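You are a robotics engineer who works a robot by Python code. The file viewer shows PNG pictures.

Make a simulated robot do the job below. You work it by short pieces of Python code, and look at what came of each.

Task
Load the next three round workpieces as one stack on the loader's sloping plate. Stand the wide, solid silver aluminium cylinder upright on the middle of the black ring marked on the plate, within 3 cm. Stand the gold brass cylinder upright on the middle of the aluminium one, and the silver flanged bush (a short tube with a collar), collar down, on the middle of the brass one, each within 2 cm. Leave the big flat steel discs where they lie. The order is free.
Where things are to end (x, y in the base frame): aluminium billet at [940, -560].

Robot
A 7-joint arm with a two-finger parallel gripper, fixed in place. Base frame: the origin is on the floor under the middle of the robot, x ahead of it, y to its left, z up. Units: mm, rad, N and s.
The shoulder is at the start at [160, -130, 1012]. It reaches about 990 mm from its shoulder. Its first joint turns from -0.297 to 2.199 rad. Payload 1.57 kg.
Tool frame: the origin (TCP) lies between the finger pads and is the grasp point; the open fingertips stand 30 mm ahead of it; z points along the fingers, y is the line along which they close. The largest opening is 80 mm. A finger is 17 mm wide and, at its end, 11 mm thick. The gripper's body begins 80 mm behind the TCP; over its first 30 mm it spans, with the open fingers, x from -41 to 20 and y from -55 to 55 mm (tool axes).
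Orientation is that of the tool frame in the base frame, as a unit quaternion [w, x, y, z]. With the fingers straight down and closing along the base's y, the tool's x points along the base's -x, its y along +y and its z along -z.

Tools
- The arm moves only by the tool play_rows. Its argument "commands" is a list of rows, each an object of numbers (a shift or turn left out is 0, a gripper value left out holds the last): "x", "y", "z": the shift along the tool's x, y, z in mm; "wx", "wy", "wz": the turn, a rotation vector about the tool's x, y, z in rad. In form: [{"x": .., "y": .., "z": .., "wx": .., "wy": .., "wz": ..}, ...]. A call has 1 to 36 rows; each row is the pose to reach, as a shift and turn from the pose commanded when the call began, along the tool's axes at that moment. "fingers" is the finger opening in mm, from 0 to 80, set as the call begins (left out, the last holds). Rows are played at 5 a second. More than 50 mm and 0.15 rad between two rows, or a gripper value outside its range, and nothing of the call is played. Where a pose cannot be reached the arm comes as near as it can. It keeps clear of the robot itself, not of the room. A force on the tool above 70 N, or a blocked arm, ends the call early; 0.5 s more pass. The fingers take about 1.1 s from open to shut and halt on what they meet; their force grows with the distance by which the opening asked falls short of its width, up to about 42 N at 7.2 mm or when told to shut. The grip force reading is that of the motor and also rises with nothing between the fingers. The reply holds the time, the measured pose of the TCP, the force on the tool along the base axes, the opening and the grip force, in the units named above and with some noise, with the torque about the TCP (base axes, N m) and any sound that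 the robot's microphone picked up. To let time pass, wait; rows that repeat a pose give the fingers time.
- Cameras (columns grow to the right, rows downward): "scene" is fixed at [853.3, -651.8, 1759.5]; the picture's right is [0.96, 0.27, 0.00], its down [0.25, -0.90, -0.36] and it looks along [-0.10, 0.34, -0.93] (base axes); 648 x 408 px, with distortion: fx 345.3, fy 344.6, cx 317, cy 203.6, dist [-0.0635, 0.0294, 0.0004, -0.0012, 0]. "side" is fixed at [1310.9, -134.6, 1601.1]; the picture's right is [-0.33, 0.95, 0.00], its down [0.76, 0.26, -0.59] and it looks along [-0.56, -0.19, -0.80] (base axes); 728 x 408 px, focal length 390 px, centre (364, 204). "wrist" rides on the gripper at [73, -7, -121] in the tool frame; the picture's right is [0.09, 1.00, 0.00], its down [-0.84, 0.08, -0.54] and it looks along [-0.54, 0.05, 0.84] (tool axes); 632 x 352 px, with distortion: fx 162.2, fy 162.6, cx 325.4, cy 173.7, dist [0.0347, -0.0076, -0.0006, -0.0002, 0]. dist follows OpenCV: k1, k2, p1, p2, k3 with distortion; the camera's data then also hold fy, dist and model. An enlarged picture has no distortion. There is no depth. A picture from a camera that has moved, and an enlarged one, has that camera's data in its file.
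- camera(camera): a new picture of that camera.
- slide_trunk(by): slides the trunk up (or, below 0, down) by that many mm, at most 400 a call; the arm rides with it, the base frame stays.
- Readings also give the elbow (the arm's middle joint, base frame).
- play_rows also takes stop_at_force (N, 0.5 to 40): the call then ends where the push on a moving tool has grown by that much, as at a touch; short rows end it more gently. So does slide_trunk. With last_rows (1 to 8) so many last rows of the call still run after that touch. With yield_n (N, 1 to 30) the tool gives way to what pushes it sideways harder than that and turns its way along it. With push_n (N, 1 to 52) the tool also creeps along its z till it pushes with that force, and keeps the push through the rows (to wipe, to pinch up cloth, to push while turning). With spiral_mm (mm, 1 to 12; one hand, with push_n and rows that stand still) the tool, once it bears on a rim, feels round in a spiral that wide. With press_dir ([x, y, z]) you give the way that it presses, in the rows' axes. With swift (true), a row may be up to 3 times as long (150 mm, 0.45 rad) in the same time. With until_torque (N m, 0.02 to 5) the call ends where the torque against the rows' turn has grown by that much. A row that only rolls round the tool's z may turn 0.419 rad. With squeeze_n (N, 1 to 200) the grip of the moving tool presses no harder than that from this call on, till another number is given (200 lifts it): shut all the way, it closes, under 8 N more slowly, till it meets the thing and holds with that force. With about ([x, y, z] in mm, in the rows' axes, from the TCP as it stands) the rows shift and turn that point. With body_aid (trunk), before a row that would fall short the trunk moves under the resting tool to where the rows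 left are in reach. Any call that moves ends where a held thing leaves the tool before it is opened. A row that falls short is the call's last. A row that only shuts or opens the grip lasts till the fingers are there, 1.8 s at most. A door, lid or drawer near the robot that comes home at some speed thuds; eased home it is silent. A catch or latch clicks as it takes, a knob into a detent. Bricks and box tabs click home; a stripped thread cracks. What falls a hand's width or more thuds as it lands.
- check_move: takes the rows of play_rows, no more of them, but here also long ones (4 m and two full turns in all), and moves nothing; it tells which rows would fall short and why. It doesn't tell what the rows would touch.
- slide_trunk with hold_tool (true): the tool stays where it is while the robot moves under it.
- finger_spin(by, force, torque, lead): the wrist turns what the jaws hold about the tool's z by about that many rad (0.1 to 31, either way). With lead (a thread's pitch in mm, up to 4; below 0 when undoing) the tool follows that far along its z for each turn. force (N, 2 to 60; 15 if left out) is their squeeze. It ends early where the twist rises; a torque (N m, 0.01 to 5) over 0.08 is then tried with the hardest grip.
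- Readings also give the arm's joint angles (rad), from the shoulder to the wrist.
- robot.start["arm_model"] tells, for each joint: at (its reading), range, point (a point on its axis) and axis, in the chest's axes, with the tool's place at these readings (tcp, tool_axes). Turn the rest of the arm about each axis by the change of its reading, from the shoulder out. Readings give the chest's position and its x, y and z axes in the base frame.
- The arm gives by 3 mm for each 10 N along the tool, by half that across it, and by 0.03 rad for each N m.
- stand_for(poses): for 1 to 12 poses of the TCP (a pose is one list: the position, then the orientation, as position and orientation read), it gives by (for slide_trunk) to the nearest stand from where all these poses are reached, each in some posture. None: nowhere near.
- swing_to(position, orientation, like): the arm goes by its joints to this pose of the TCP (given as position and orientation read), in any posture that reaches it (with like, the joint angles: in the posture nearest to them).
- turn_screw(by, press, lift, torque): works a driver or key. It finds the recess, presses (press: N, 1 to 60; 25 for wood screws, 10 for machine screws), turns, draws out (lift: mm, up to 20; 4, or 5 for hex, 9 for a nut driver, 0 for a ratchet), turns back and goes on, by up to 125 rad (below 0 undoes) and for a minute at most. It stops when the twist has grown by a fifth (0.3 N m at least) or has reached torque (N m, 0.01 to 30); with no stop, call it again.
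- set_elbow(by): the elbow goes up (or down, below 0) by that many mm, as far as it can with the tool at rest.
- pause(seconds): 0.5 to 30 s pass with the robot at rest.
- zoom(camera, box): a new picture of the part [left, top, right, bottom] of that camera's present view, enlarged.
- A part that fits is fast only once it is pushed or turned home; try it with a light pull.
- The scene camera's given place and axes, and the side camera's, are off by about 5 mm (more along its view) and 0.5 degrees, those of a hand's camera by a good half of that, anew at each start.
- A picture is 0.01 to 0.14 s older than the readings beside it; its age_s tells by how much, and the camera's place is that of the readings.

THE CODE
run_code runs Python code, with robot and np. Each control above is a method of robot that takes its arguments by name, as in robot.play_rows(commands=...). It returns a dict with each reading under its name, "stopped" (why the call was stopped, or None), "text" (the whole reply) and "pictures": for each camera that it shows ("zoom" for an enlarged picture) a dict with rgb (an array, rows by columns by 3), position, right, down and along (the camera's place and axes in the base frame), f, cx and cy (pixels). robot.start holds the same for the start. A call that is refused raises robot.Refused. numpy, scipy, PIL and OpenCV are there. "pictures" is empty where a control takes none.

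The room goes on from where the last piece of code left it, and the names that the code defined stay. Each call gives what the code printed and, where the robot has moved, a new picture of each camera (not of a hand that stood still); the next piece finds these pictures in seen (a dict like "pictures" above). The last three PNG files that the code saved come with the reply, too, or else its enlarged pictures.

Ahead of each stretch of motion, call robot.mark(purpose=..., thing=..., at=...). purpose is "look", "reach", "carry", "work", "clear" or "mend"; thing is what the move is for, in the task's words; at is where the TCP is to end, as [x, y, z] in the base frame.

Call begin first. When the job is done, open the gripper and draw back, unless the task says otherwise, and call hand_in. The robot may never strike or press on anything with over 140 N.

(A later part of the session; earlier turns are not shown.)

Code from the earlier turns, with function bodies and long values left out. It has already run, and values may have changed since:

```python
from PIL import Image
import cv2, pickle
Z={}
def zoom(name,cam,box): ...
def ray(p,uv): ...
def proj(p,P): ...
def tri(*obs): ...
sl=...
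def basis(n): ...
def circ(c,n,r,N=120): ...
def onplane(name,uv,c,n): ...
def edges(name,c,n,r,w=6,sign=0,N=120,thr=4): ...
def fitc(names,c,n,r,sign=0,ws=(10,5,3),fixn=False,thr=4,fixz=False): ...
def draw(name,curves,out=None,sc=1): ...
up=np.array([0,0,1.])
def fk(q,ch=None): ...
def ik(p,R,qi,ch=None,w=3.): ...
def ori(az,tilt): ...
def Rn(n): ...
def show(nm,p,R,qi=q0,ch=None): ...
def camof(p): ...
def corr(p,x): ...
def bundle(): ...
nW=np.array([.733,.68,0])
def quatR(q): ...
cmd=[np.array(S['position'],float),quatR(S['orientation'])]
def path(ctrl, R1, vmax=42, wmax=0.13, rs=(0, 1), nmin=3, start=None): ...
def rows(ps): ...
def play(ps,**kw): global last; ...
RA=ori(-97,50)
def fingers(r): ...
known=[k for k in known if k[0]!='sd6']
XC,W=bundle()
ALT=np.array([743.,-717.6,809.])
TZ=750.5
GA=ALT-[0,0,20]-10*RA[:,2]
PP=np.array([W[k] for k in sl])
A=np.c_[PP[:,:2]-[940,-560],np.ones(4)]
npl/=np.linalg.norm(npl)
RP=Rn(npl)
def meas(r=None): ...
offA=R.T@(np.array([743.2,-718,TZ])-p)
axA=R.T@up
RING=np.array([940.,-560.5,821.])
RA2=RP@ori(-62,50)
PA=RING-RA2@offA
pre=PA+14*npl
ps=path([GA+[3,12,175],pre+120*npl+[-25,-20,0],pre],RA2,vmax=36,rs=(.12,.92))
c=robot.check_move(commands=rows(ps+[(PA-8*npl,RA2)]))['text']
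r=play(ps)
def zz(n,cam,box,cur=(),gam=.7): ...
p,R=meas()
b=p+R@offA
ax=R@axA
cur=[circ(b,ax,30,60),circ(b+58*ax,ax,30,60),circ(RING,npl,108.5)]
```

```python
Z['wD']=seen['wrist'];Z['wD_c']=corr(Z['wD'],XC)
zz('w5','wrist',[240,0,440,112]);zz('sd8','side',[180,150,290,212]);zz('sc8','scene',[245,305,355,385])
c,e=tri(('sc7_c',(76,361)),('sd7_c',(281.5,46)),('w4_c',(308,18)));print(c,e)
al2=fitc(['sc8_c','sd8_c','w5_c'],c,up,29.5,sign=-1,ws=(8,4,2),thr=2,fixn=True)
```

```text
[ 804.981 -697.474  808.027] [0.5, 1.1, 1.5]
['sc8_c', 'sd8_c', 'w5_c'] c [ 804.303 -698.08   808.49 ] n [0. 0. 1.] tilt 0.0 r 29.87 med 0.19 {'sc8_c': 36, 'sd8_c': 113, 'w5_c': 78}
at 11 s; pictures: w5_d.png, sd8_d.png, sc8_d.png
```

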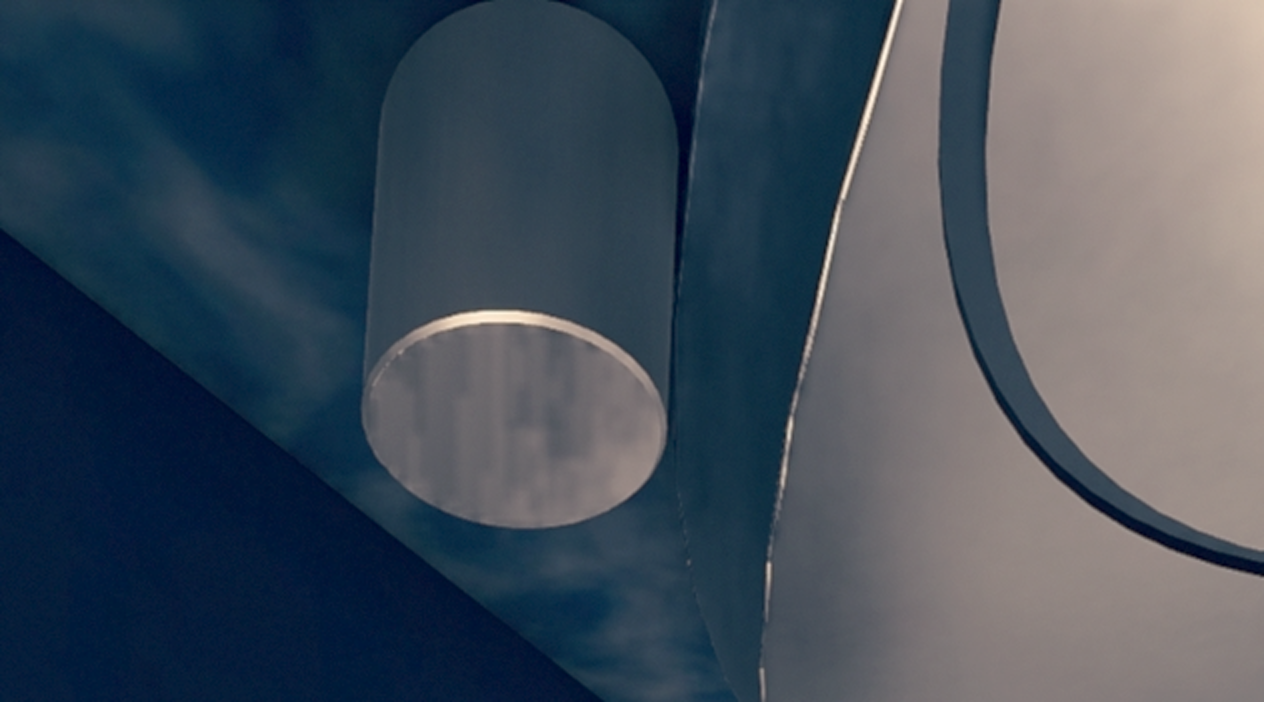

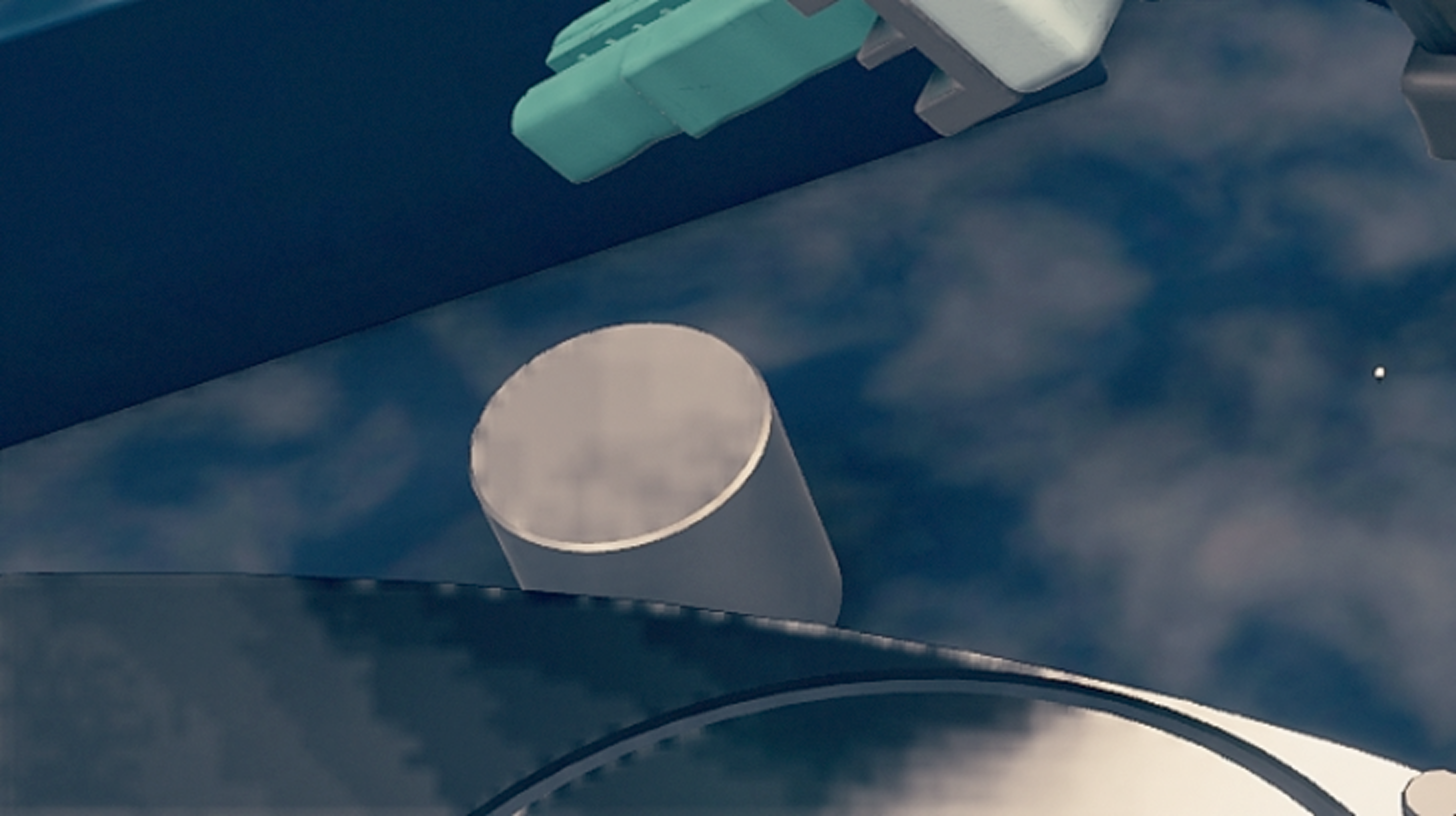

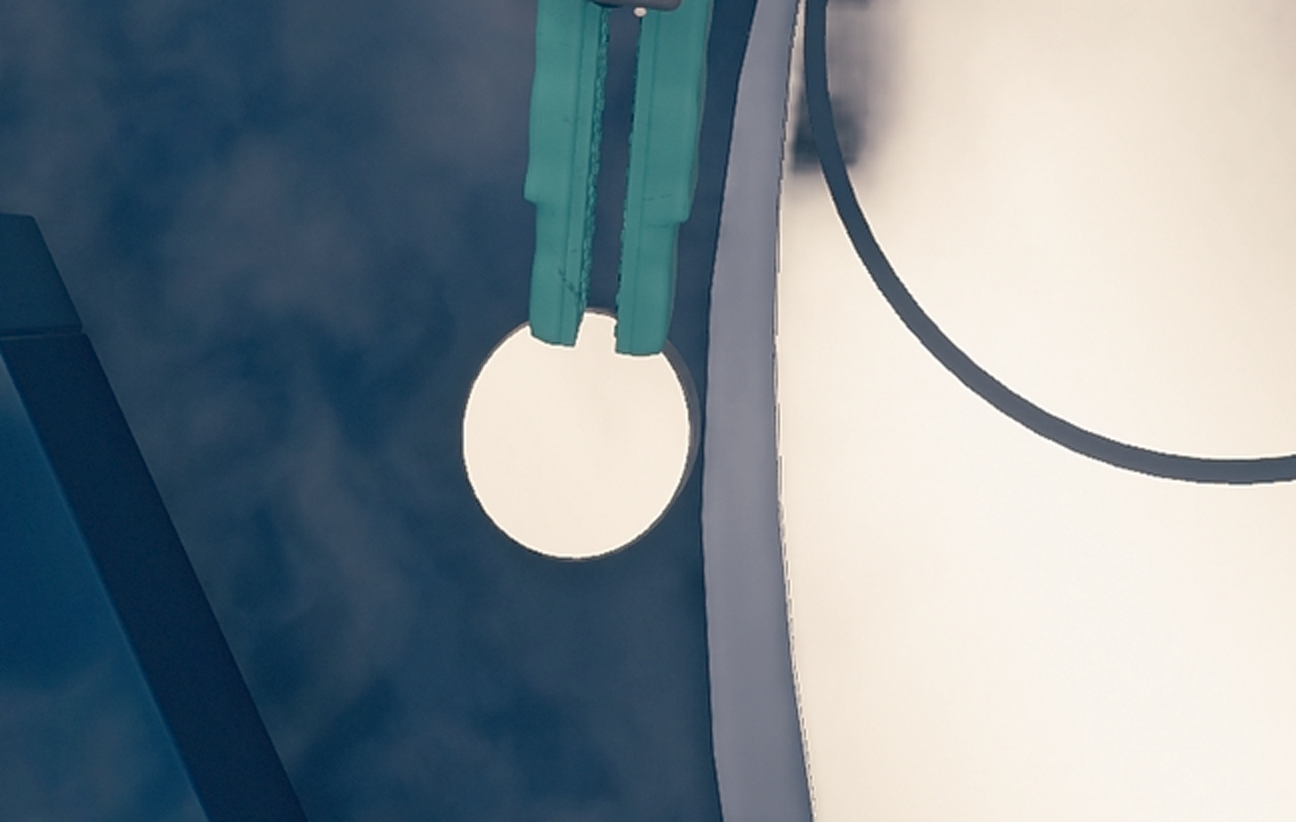

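```python
AL2=np.array([804.5,-697.8,808.5]);m=np.array([.963,.269,0]);tg=np.array([.269,-.963,0])
def mt(P): return ((P-AL2)@tg).round(1),((P-AL2)@m).round(1),P[2].round(1)
print('rim');
for n,uv in [('sc8_c',(400,0)),('sc8_c',(389,100)),('sc8_c',(388,200)),('sc8_c',(392,300)),('w5_c',(450,0)),('w5_c',(421,100)),('w5_c',(396,205)),('w5_c',(384,290))]: print(n,[float(x) for x in mt(onplane(n,uv,RING,npl))])
for z in (750,760,770,780,790,800):
    print(z,'sc',[tuple(map(float,mt(onplane('sc8_c',uv,[0,0,z],up))[:2])) for uv in[(378,0),(362,90),(354,160),(351,250),(356,370)]],'\n    w',[tuple(map(float,mt(onplane('w5_c',uv,[0,0,z],up))[:2])) for uv in[(356,0),(340,140),(338,235),(345,285)]])
for n in('wG','wA'):
    im=(255*(Z[n]['rgb']/255.)**.55).astype(np.uint8);Image.fromarray(cv2.resize(im[::-1,::-1],None,fx=2.2,fy=2.2,interpolation=cv2.INTER_CUBIC)).save(n+'.png')
```

```text
rim
sc8_c [-106.6, 57.0, 812.3]
sc8_c [-56.1, 51.4, 818.1]
sc8_c [-8.2, 51.1, 824.0]
sc8_c [37.3, 53.4, 829.7]
w5_c [-81.1, 53.3, 815.2]
w5_c [-58.4, 51.5, 817.9]
w5_c [-23.5, 50.5, 822.1]
w5_c [19.6, 52.6, 827.5]
750 sc [(-111.4, 44.3), (-63.1, 35.6), (-26.7, 31.6), (18.7, 30.4), (76.8, 33.8)] 
    w [(-27.5, 33.8), (30.2, 31.6), (96.1, 34.3), (147.5, 41.8)]
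760 sc [(-110.6, 44.4), (-62.8, 35.9), (-26.8, 31.9), (18.2, 30.7), (75.7, 34.0)] 
    w [(-35.9, 33.4), (19.0, 31.3), (81.6, 33.9), (130.6, 41.0)]
770 sc [(-109.9, 44.6), (-62.5, 36.1), (-26.8, 32.2), (17.7, 31.0), (74.7, 34.3)] 
    w [(-44.2, 33.1), (7.9, 31.1), (67.2, 33.5), (113.6, 40.3)]
780 sc [(-109.1, 44.8), (-62.2, 36.4), (-26.9, 32.4), (17.2, 31.4), (73.6, 34.6)] 
    w [(-52.5, 32.7), (-3.3, 30.8), (52.8, 33.1), (96.6, 39.5)]
790 sc [(-108.3, 44.9), (-61.9, 36.6), (-26.9, 32.7), (16.7, 31.7), (72.5, 34.8)] 
    w [(-60.8, 32.3), (-14.5, 30.6), (38.3, 32.7), (79.6, 38.8)]
800 sc [(-107.5, 45.1), (-61.6, 36.9), (-27.0, 33.0), (16.2, 32.0), (71.4, 35.1)] 
    w [(-69.1, 32.0), (-25.7, 30.3), (23.9, 32.3), (62.7, 38.0)]
at 11 s; pictures: wG.png, wA.png
```

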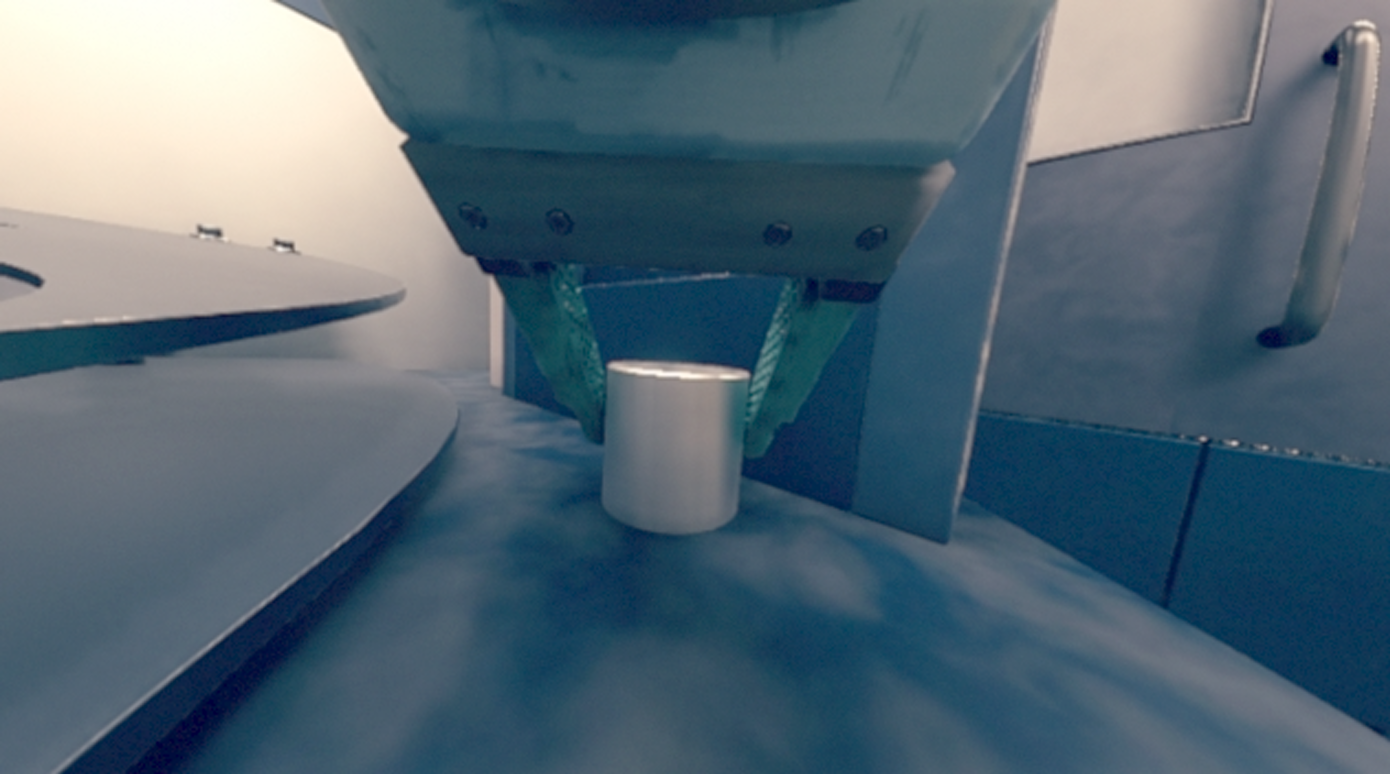

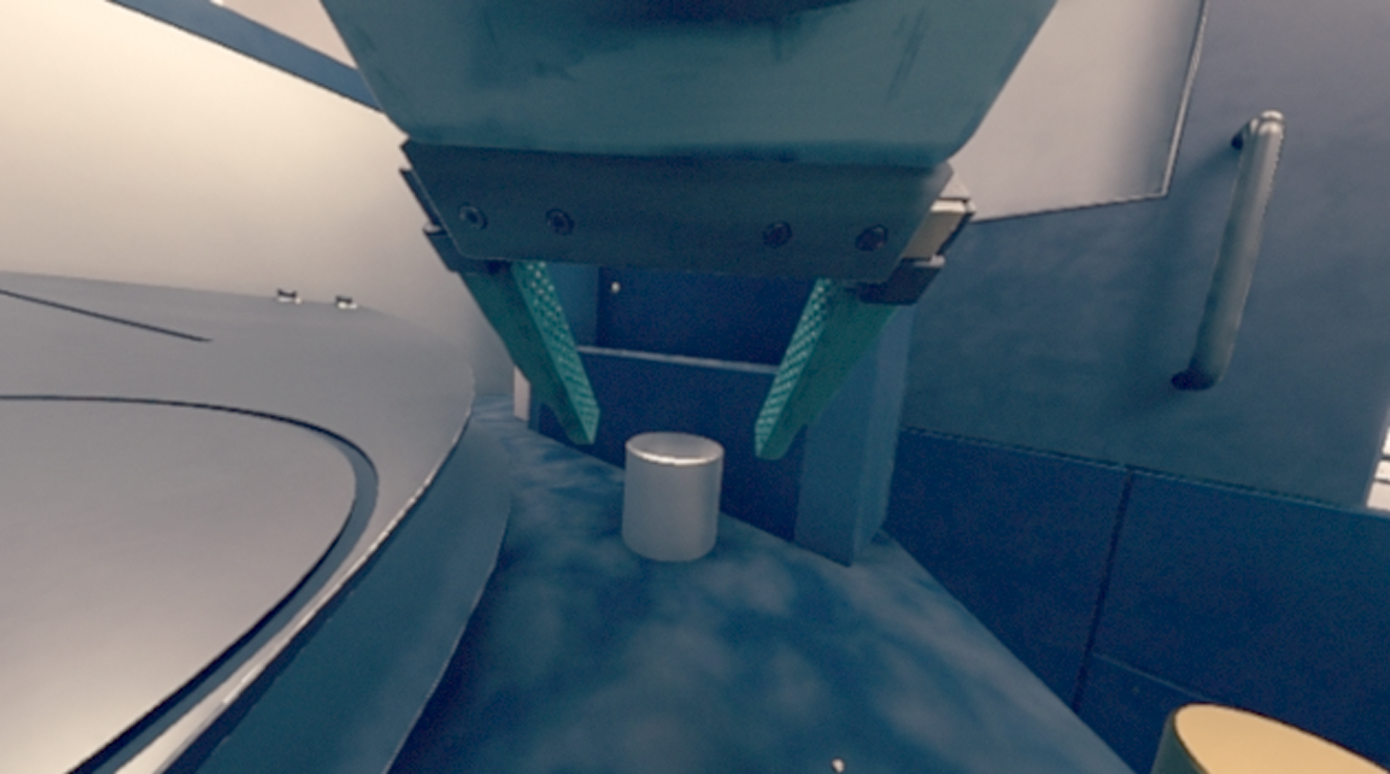

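```python
Z['wG_c']=corr(Z['wG'],XC)
unf=lambda u,v:(631-((u+.5)/2.2-.5),351-((v+.5)/2.2-.5))
for z in(758,762,766,770):print(z,[tuple(map(float,mt(onplane('wG_c',unf(*uv),[0,0,z],up))[:2])) for uv in[(300,576),(385,503),(440,449)]])
pG=np.array([744.4,-710.2,795.7]);RG_=quatR([0.279,0.679,0.601,-0.316])
cur=[np.array([pG+RG_@[x,s*29.55,z] for z in range(-60,31,10)]) for x in(-8.5,8.5) for s in(-1,1)]+[circ([743,-718,z],up,29.8,30) for z in(751,808)]
im=(255*(Z['wG']['rgb']/255.)**.5).astype(np.uint8);sc=7;x0,y0=240,95
im=cv2.resize(im[y0:235,x0:410],None,fx=sc,fy=sc,interpolation=cv2.INTER_CUBIC)
for C in cur:
    for u in proj(Z['wG_c'],C):cv2.circle(im,(int((u[0]-x0+.5)*sc),int((u[1]-y0+.5)*sc)),2,(255,0,0),-1)
Image.fromarray(im[::-1,::-1]).save('wG2.png')
rimP=np.array([onplane(n,uv,RING,npl) for n,uv in [('sc8_c',(400,0)),('sc8_c',(389,100)),('sc8_c',(388,200)),('sc8_c',(392,300)),('sc8_c',(406,408)),('sc7_c',(212,0)),('sc7_c',(186,77))]])
T=(rimP-AL2)@tg;cm=np.polyfit(T,(rimP-AL2)@m,2);cz=np.polyfit(T,rimP[:,2],2);tt=np.arange(-260,120,2.)
rim=np.concatenate([np.c_[(AL2+np.outer(tt,tg)+np.outer(np.polyval(cm,tt)+dm,m))[:,:2],np.polyval(cz,tt)-dz+.065*dm] for dz in(0,6,12) for dm in(0,5,10,20,30)])
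def boxd(P,lo,hi):return np.linalg.norm(np.maximum(0,np.maximum(np.array(lo)-P,P-np.array(hi))),axis=1).min()
def clear(p,R,g,O):
    L=(O-p)@R;L2=L.copy();L2[:,1]=abs(L2[:,1]);h=g/2
    return [round(float(x),1) for x in(boxd(L2,[-8.5,h,-5],[8.5,h+11,30]),boxd(L2,[-10,h,-80],[10,h+16,0]),boxd(L,[-41,-56,-150],[20,56,-80]),boxd(L,[50,-25,-150],[95,12,-105]))]
for az in(-74,-66,-58,-50,-42):
  for t in(50,60,68):
    R=ori(az,t);s=5;zc=766+(30+s)*np.cos(np.radians(t))+8.5*np.sin(np.radians(t));G=np.r_[AL2[:2],zc]+s*R[:,2]
    print(az,t,round(zc,1),'in',np.min([clear(G-d*R[:,2],R,72,rim) for d in range(0,90,10)],0),'lift',np.min([clear(G+[0,0,d],R,60,rim) for d in range(0,90,10)],0),'cam z',(G+R@[73,-7,-121]).round())
```

```text
758 [(-35.0, 43.6), (4.7, 40.5), (67.9, 39.3)]
762 [(-41.8, 40.1), (-4.7, 37.2), (54.5, 36.1)]
766 [(-48.7, 36.6), (-14.1, 33.9), (41.0, 32.9)]
770 [(-55.5, 33.1), (-23.5, 30.6), (27.6, 29.6)]
-74 50 795.0 in [ 3.9  0.  11.3 46.3] lift [10.   4.9 11.3 46.3] cam z [ 760. -569.  814.]
-74 60 790.9 in [ 3.9  0.   0.  46.2] lift [10.   4.9  0.  46.1] cam z [ 760. -568.  786.]
-74 68 787.0 in [ 4.1  0.   0.  50.6] lift [10.   4.9  0.  46.1] cam z [ 761. -570.  763.]
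-66 50 795.0 in [ 5.2  0.  14.7 61.4] lift [ 7.4  4.3 14.7 61.4] cam z [ 743. -577.  814.]
-66 60 790.9 in [ 6.5  1.4  8.8 61.7] lift [ 7.3  4.5  8.8 61.6] cam z [ 742. -576.  786.]
-66 68 787.0 in [ 8.5  3.3  8.1 65.6] lift [ 7.1  4.6  8.1 61.6] cam z [ 743. -577.  763.]
-58 50 795.0 in [ 7.   1.8 23.7 76. ] lift [ 3.9  4.1 23.7 76. ] cam z [ 727. -586.  814.]
-58 60 790.9 in [ 9.3  4.1 20.4 76.9] lift [ 3.4  4.5 20.4 76.8] cam z [ 726. -585.  786.]
-58 68 787.0 in [12.3  7.3 19.5 80.1] lift [ 3.   4.6 19.5 76.8] cam z [ 727. -587.  763.]
-50 50 795.0 in [ 9.1  4.  34.8 90.2] lift [ 1.6  5.  34.8 90.2] cam z [ 712. -598.  814.]
-50 60 790.9 in [11.9  7.  32.1 91.5] lift [ 0.4  5.2 32.1 91.4] cam z [ 711. -597.  786.]
-50 68 787.0 in [15.2 10.6 31.3 94.3] lift [ 0.4  5.6 31.3 91.3] cam z [ 712. -599.  763.]
-42 50 795.0 in [ 11.5   6.7  45.5 103.4] lift [  0.1   6.6  45.5 103.4] cam z [ 699. -612.  814.]
-42 60 790.9 in [ 14.4   9.8  43.5 105.2] lift [  0.    7.   43.5 105. ] cam z [ 698. -611.  786.]
-42 68 787.0 in [ 17.5  13.3  43.  107.7] lift [  0.    7.6  43.  104.9] cam z [ 700. -613.  763.]
at 11 s; pictures: wG2.png
```

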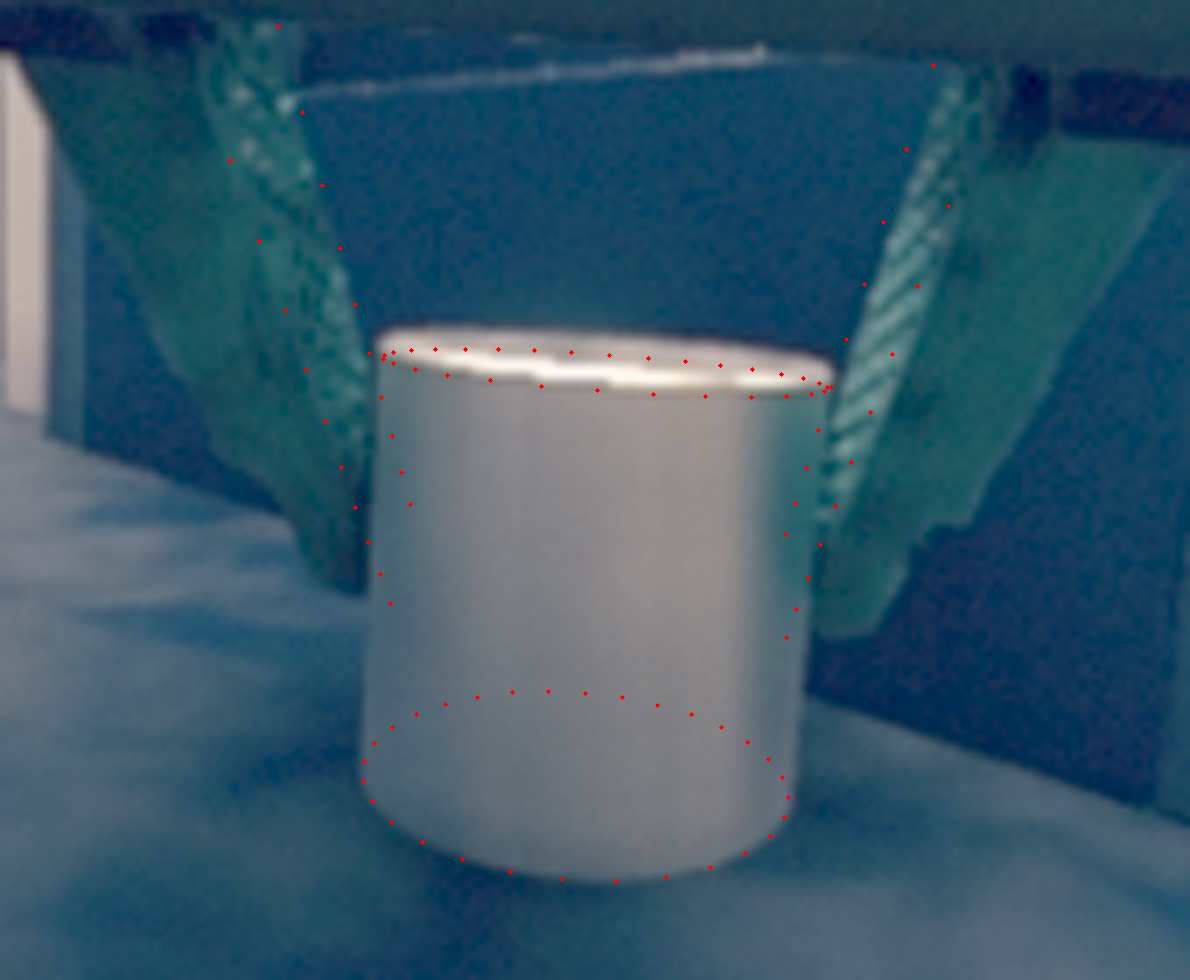

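```python
BR=np.array([641.6,-541.6,804.5])
brP=np.concatenate([circ(BR-[0,0,z],up,r_,40) for z in range(0,55,5) for r_ in(20,10)])
alP=np.concatenate([circ(AL2+[0,0,1.5-z],up,30,80) for z in range(0,60,3)])
RA=ori(-58,63);s=4
GA=np.r_[AL2[:2],793.]+s*RA[:,2];preA=GA-62*RA[:,2]+[0,0,4]
print('low tip',(GA+RA@[8.5,0,30])[2],'cam',GA+RA@[73,-7,-121])
pa=path([preA+[-22,12,75],preA],RA,vmax=25,wmax=.1,rs=(0,.9));pb=path([GA],RA,start=[preA,RA],vmax=15)
for p,R in pa+pb:print(p.round(),'rim',clear(p,R,72,rim),'brass',clear(p,R,72,brP)[2:],'al',clear(p,R,72,alP)[:2])
print(robot.check_move(commands=rows(pa+pb))['text'])
```

```text
low tip 769.9907675532543 cam [ 725.759 -584.997  781.073]
[ 802. -647.  936.] rim [89.1, 108.2, 155.1, 121.8] brass [180.4, 153.0] al [101.3, 121.9]
[ 795. -646.  930.] rim [84.0, 102.9, 149.4, 117.8] brass [171.1, 141.3] al [96.2, 117.2]
[ 786. -646.  918.] rim [74.2, 92.7, 138.0, 112.3] brass [154.8, 119.9] al [86.4, 107.5]
[ 777. -646.  902.] rim [61.2, 78.4, 122.2, 108.3] brass [134.9, 92.5] al [71.4, 93.0]
[ 772. -647.  885.] rim [47.1, 63.2, 106.2, 107.8] brass [116.0, 65.3] al [55.4, 78.0]
[ 770. -648.  867.] rim [32.9, 47.8, 90.9, 110.0] brass [99.5, 40.4] al [39.4, 63.4]
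[ 771. -650.  849.] rim [20.8, 33.2, 76.8, 111.4] brass [84.4, 21.3] al [24.9, 50.3]
[ 774. -652.  835.] rim [15.4, 23.2, 65.8, 108.7] brass [72.4, 10.3] al [17.2, 41.7]
[ 776. -654.  826.] rim [12.4, 19.1, 58.6, 104.6] brass [65.8, 10.0] al [14.1, 37.1]
[ 777. -654.  823.] rim [12.0, 17.8, 56.3, 103.3] brass [63.6, 10.4] al [13.2, 35.6]
[ 778. -656.  822.] rim [11.3, 17.0, 54.9, 102.2] brass [63.5, 10.4] al [12.0, 33.8]
[ 781. -660.  819.] rim [10.0, 14.4, 50.8, 99.1] brass [63.1, 10.4] al [8.9, 28.5]
[ 786. -668.  814.] rim [7.6, 10.3, 44.1, 94.3] brass [62.5, 11.3] al [6.3, 20.4]
[ 792. -677.  807.] rim [8.0, 6.7, 36.6, 89.1] brass [62.0, 15.3] al [6.0, 12.1]
[ 798. -687.  801.] rim [8.3, 3.4, 29.9, 84.2] brass [63.5, 22.0] al [6.0, 7.0]
[ 802. -695.  795.] rim [8.8, 3.4, 25.0, 80.3] brass [66.6, 28.8] al [6.0, 6.0]
[ 805. -699.  792.] rim [10.8, 3.6, 22.1, 78.2] brass [69.2, 33.3] al [6.0, 6.0]
[ 806. -701.  791.] rim [11.7, 3.7, 21.1, 77.6] brass [70.2, 34.8] al [6.0, 6.0]
every row is in reach
at 11 s; pictures: scene, wrist, side
```

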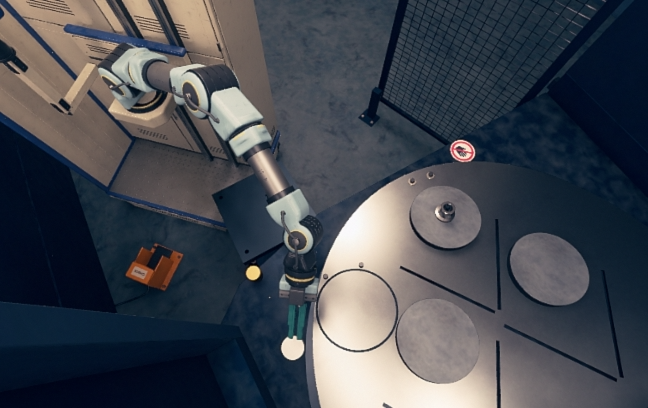

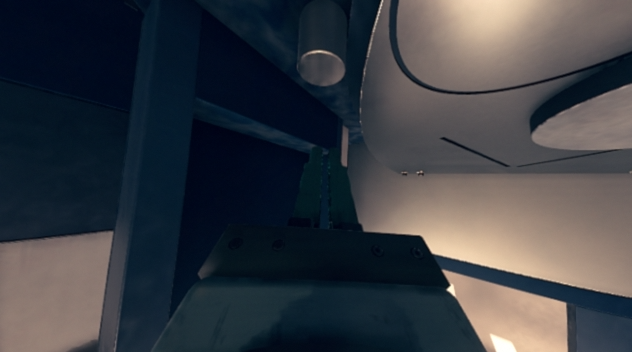

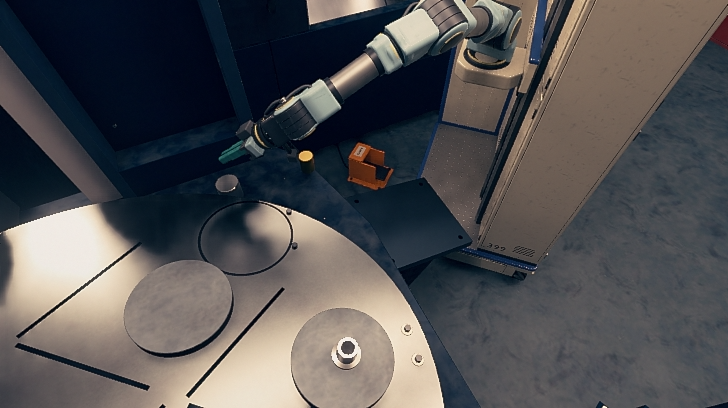

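```python
robot.mark(purpose='mend',thing='aluminium cylinder',at=GA.round(1).tolist())
r=play(pa,fingers=72)
cur=[circ(AL2+[0,0,z],up,29.8,60) for z in (0,-57)]+[fingers(last)]
zz('w6','wrist',[220,70,470,210],cur);zz('sc9','scene',[235,260,345,375],cur)
```

```text
t: 13.6
position: [777.4, -652.3, 823.9]
orientation: [0.458, 0.413, 0.746, -0.251]
force: [-0.6, 0.1, 0.1]
ft_torque: [-0.03, -0.03, -0.01]
grip_width: 72.2
grasp_force: 0.0
joint angles: [0.026, 1.375, -1.072, 1.426, -0.431, -0.295, 1.566]
elbow: [557.8, -172.8, 1075.0]
joints allow a turn about the tool's z of: [4.887, -2.618]
trunk travel left (down, up): [-588.0, 202.0]
chest position: [160.7, -1.0, 1012.8]
chest axes: [[1.0, 0.0, -0.0007], [0.0, 1.0, 0.0001], [0.0007, -0.0001, 1.0]]
off [0.285 1.674 0.569] [ 0.002 -0.003  0.003]
at 14 s; pictures: scene, wrist, side, w6_d.png, sc9_d.png
```

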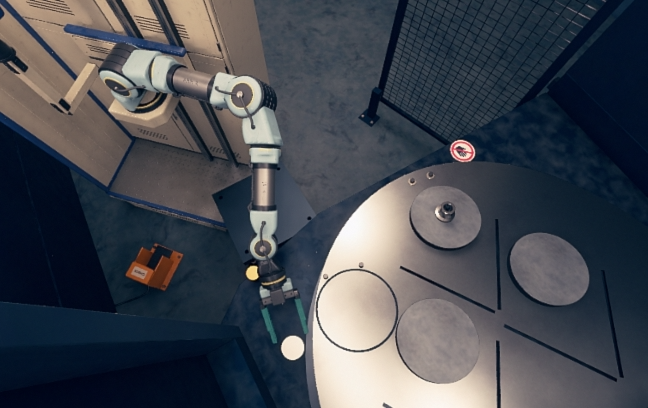

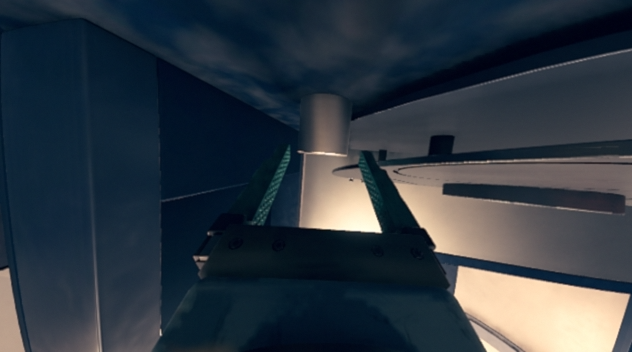

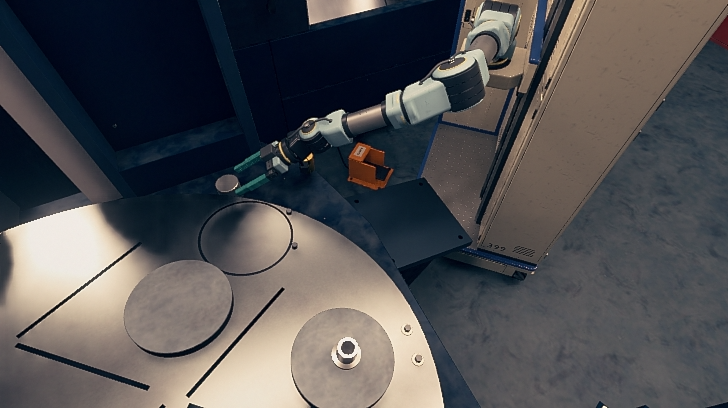

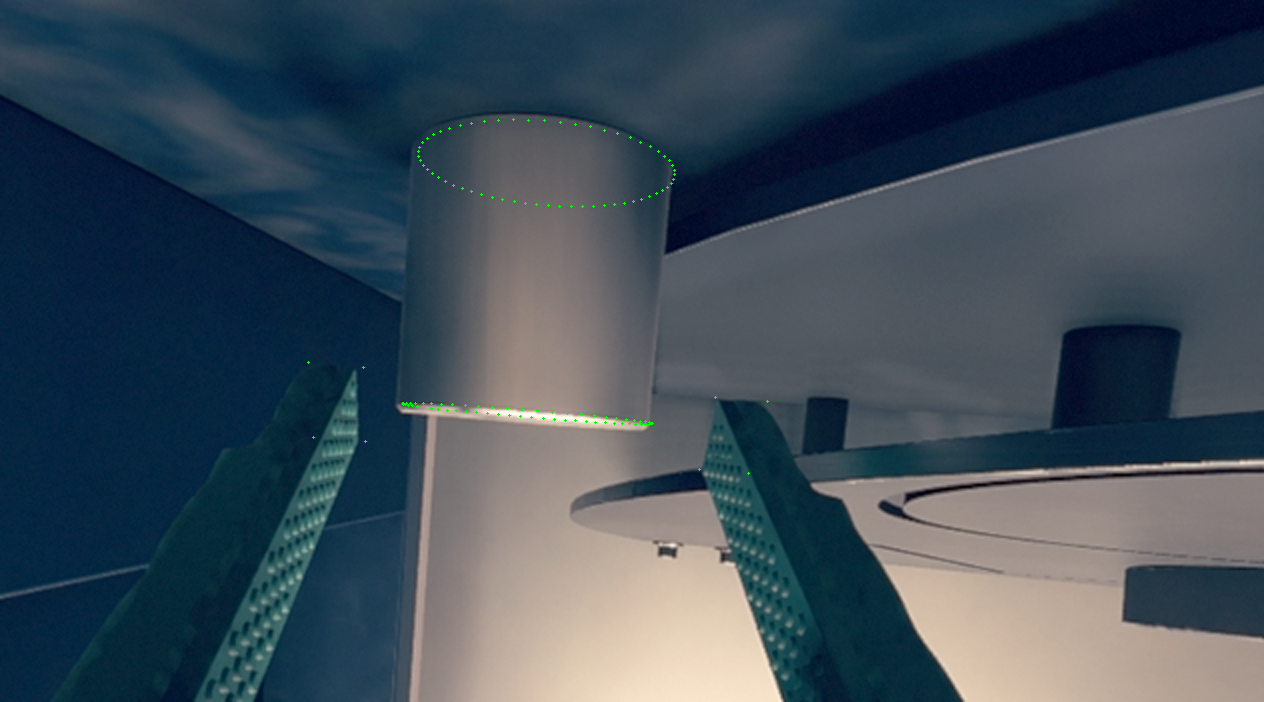

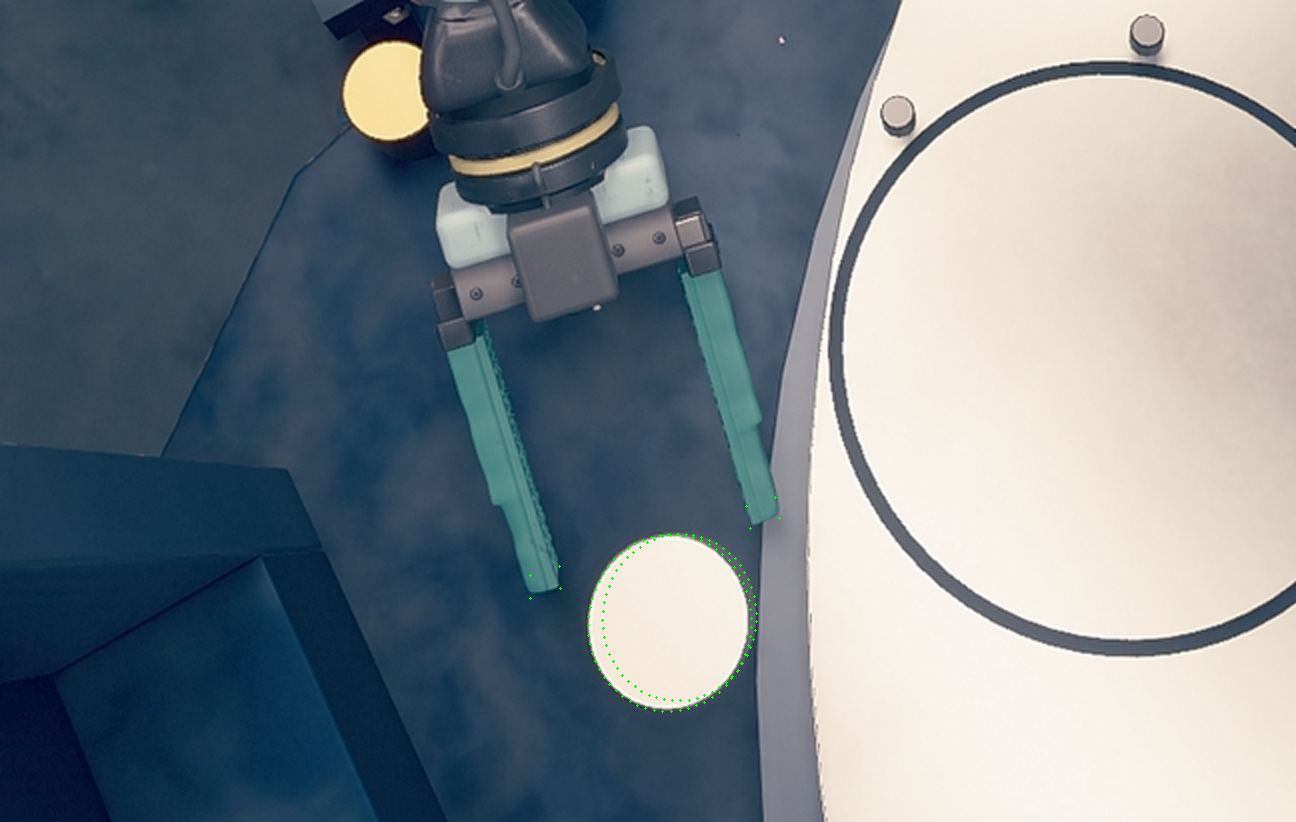

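```python
GA=GA-1.3*RA[:,1]+[0,0,.3]
r=play(path([GA],RA,vmax=15),stop_at_force=6)
if not r['stopped']:
    r=play([(GA,RA)],fingers=0)
    p,R=meas();offA=R.T@(np.array([803.8,-698.2,750.3])-p);offA[1]=0;axA=R.T@up;print(offA)
    def held(off,ax,h,r_):
        p,R=meas();b=p+R@off;a=R@ax;return [circ(b+a,a,r_,60),circ(b+(h-1)*a,a,r_,60)]
    zz('w7','wrist',[240,90,420,230],held(offA,axA,60,30))
    r=play(path([GA+[-3,-1,10],GA+[-12,0,12]],RA,vmax=5))
    zz('w8','wrist',[240,90,420,230],held(offA,axA,60,30))
```

```text
t: 17.0
position: [807.3, -700.3, 791.3]
orientation: [0.458, 0.413, 0.746, -0.251]
force: [-0.1, -0.2, -0.6]
ft_torque: [0.0, -0.03, 0.02]
grip_width: 72.2
grasp_force: 0.0
joint angles: [0.194, 1.445, -0.981, 1.143, -0.468, -0.175, 1.559]
elbow: [548.4, -237.1, 1041.2]
joints allow a turn about the tool's z of: [5.061, -2.967]
trunk travel left (down, up): [-588.0, 202.0]
chest position: [160.7, -1.2, 1012.8]
chest axes: [[1.0, 0.0, -0.0007], [0.0, 1.0, 0.0003], [0.0007, -0.0003, 1.0]]
off [ 2.014  1.211 -0.184] [ 0.002 -0.003  0.003]
t: 18.1
position: [807.2, -700.5, 791.2]
orientation: [0.457, 0.413, 0.747, -0.251]
force: [-0.2, 0.8, 0.1]
mean force: [0.76, -0.13, 0.37]
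ft_torque: [0.04, 0.04, 0.07]
grip_width: 59.5
grasp_force: 42.5
joint angles: [0.195, 1.445, -0.979, 1.141, -0.468, -0.175, 1.557]
elbow: [548.7, -239.8, 1042.5]
joints allow a turn about the tool's z of: [5.061, -2.967]
trunk travel left (down, up): [-588.0, 202.0]
chest position: [160.7, -1.1, 1012.8]
chest axes: [[1.0, 0.0, -0.0007], [0.0, 1.0, 0.0002], [0.0007, -0.0002, 1.0]]
off [ 1.914  1.011 -0.284] [ 0.004 -0.001  0.004]
[38.101  0.    15.326]
t: 19.5
position: [795.2, -701.4, 803.3]
orientation: [0.458, 0.412, 0.747, -0.251]
force: [-0.7, 0.1, -3.6]
ft_torque: [0.02, -0.01, 0.02]
grip_width: 59.5
grasp_force: 42.1
joint angles: [0.175, 1.426, -1.011, 1.206, -0.501, -0.218, 1.597]
elbow: [550.4, -231.1, 1051.5]
joints allow a turn about the tool's z of: [5.061, -2.793]
trunk travel left (down, up): [-588.0, 202.0]
chest position: [159.8, -1.9, 1014.1]
chest axes: [[1.0, 0.0, -0.0008], [0.0, 1.0, 0.0004], [0.0008, -0.0004, 1.0]]
off [ 1.914  0.111 -0.184] [ 0.002 -0.002  0.006]
at 20 s; pictures: scene, wrist, side, w7_d.png, w8_d.png
```

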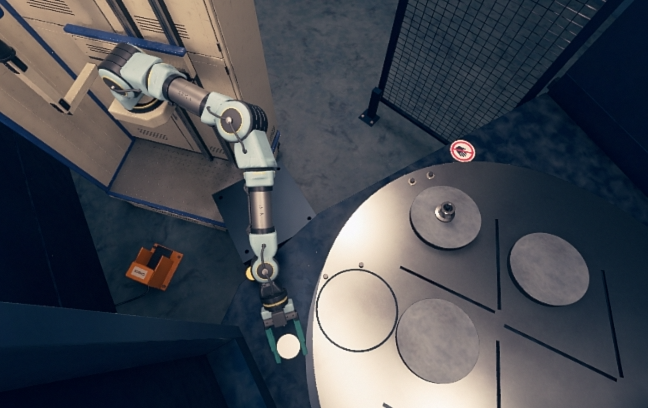

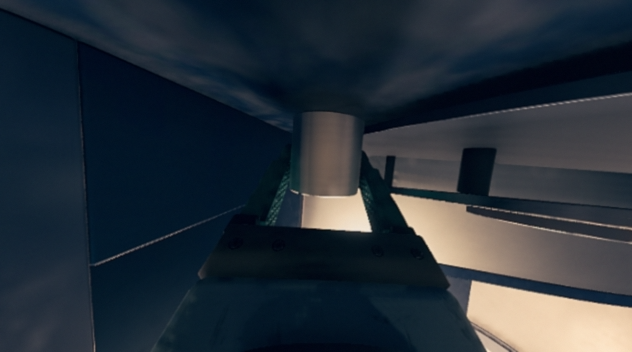

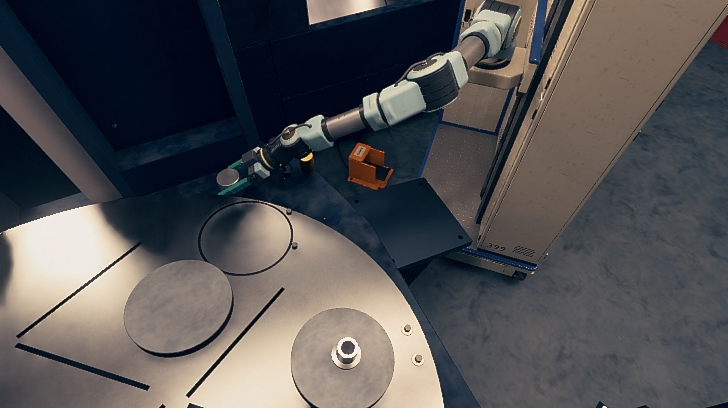

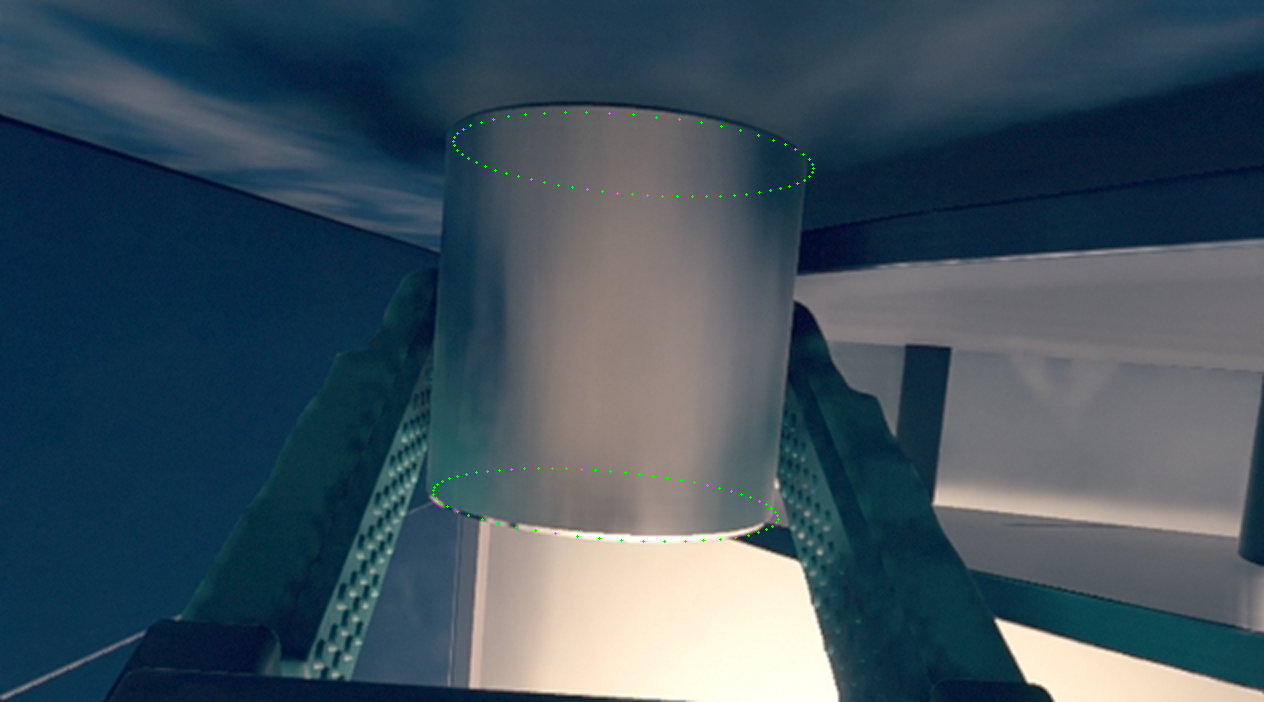

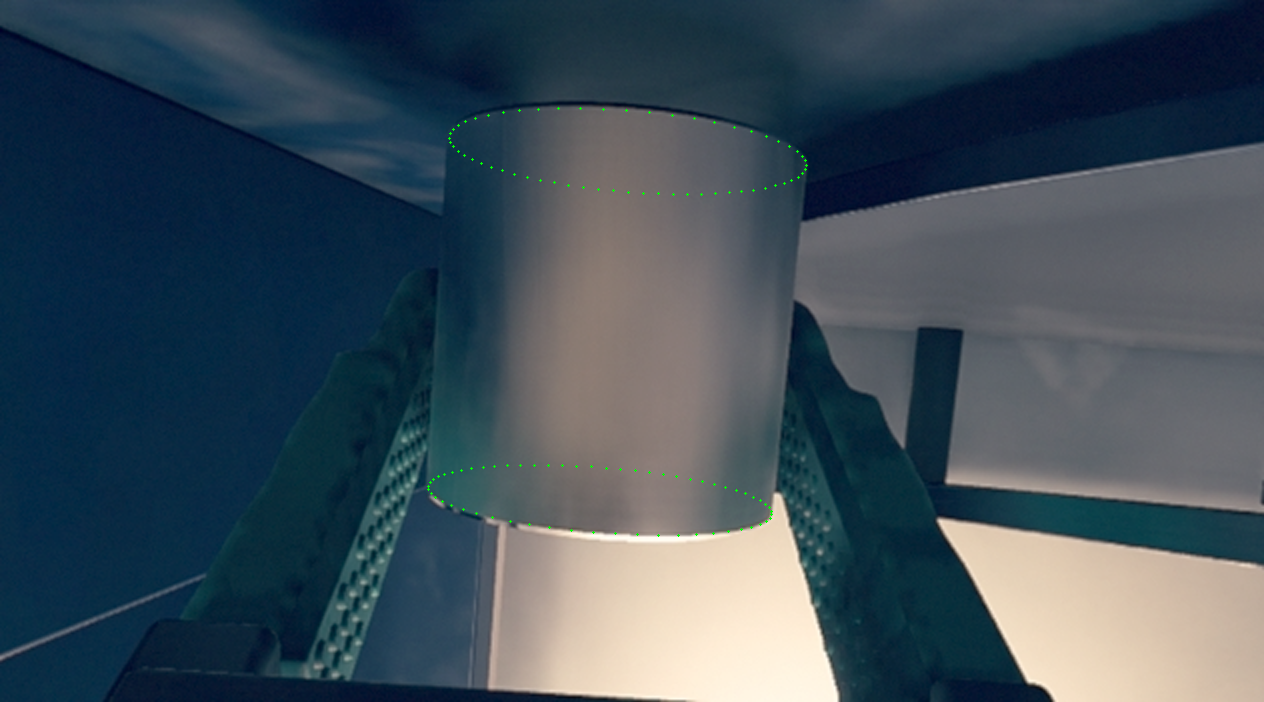

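```python
RING=np.array([939.,-559.7,821.])
RA2=RP@ori(-58,63);PA=RING-RA2@offA;pre=PA+12*npl
p0=cmd[0].copy()
ps=path([p0+[-4,0,70],p0+[-12,0,135],pre+45*npl+[-35,-35,0],pre],RA2,vmax=14,rs=(.2,.9))
mn=[]
for p,R in ps:
    b=p+R@offA;C=circ(b,R@axA,30,40)
    mn.append(clear(p,R,60,rim)+[np.linalg.norm(C[:,None]-rim[None],axis=2).min()]);print(b.round(),round((b-RING)@npl),end='; ')
print(len(ps),np.min(mn,0))
c=robot.check_move(commands=rows(ps+[(PA-8*npl,RA2)]))['text'];print(c)
assert 'every row is in reach' in c and np.min(mn)>8
robot.mark(purpose='carry',thing='aluminium cylinder',at=PA.round(1).tolist())
r=play(ps)
cur=held(offA,axA,60,30)+[circ(RING,npl,108.5)]
zz('w4','wrist',[200,60,450,230],cur);zz('sd7','side',[185,170,315,285],cur);zz('sc7','scene',[300,250,420,360],cur)
```

```text
[ 791. -698.  765.] -55; [ 791. -698.  772.] -48; [ 790. -698.  783.] -37; [ 790. -698.  797.] -23; [ 790. -696.  810.] -10; [ 792. -693.  824.] 3; [ 796. -689.  836.] 16; [ 801. -683.  847.] 27; [ 808. -675.  855.] 35; [ 817. -667.  861.] 41; [ 826. -658.  866.] 45; [ 836. -648.  868.] 48; [ 846. -639.  869.] 49; [ 856. -630.  869.] 48; [ 866. -621.  868.] 47; [ 876. -612.  866.] 45; [ 886. -603.  863.] 43; [ 896. -594.  860.] 39; [ 906. -586.  856.] 35; [ 916. -577.  851.] 30; [ 925. -569.  845.] 24; [ 932. -563.  839.] 18; [ 936. -560.  834.] 13; [ 938. -559.  833.] 12; 24 [17.1   17.6   37.1   16.2   29.845]
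every row is in reach
t: 24.8
position: [937.5, -555.1, 874.6]
orientation: [0.511, 0.403, 0.71, -0.268]
force: [-0.1, 1.0, -4.2]
ft_torque: [-0.01, 0.01, -0.01]
grip_width: 59.5
grasp_force: 42.2
joint angles: [-0.035, 1.424, -1.04, 0.976, -0.407, 0.164, 1.628]
elbow: [562.6, -148.0, 1053.7]
joints allow a turn about the tool's z of: [2.443, -5.236]
trunk travel left (down, up): [-588.0, 202.0]
chest position: [159.9, -1.6, 1014.1]
chest axes: [[1.0, 0.0, -0.0009], [0.0, 1.0, 0.0002], [0.0009, -0.0002, 1.0]]
off [1.675 2.424 0.708] [0.005 0.    0.   ]
at 25 s; pictures: scene, wrist, side, w4_d.png, sd7_d.png, sc7_d.png
```

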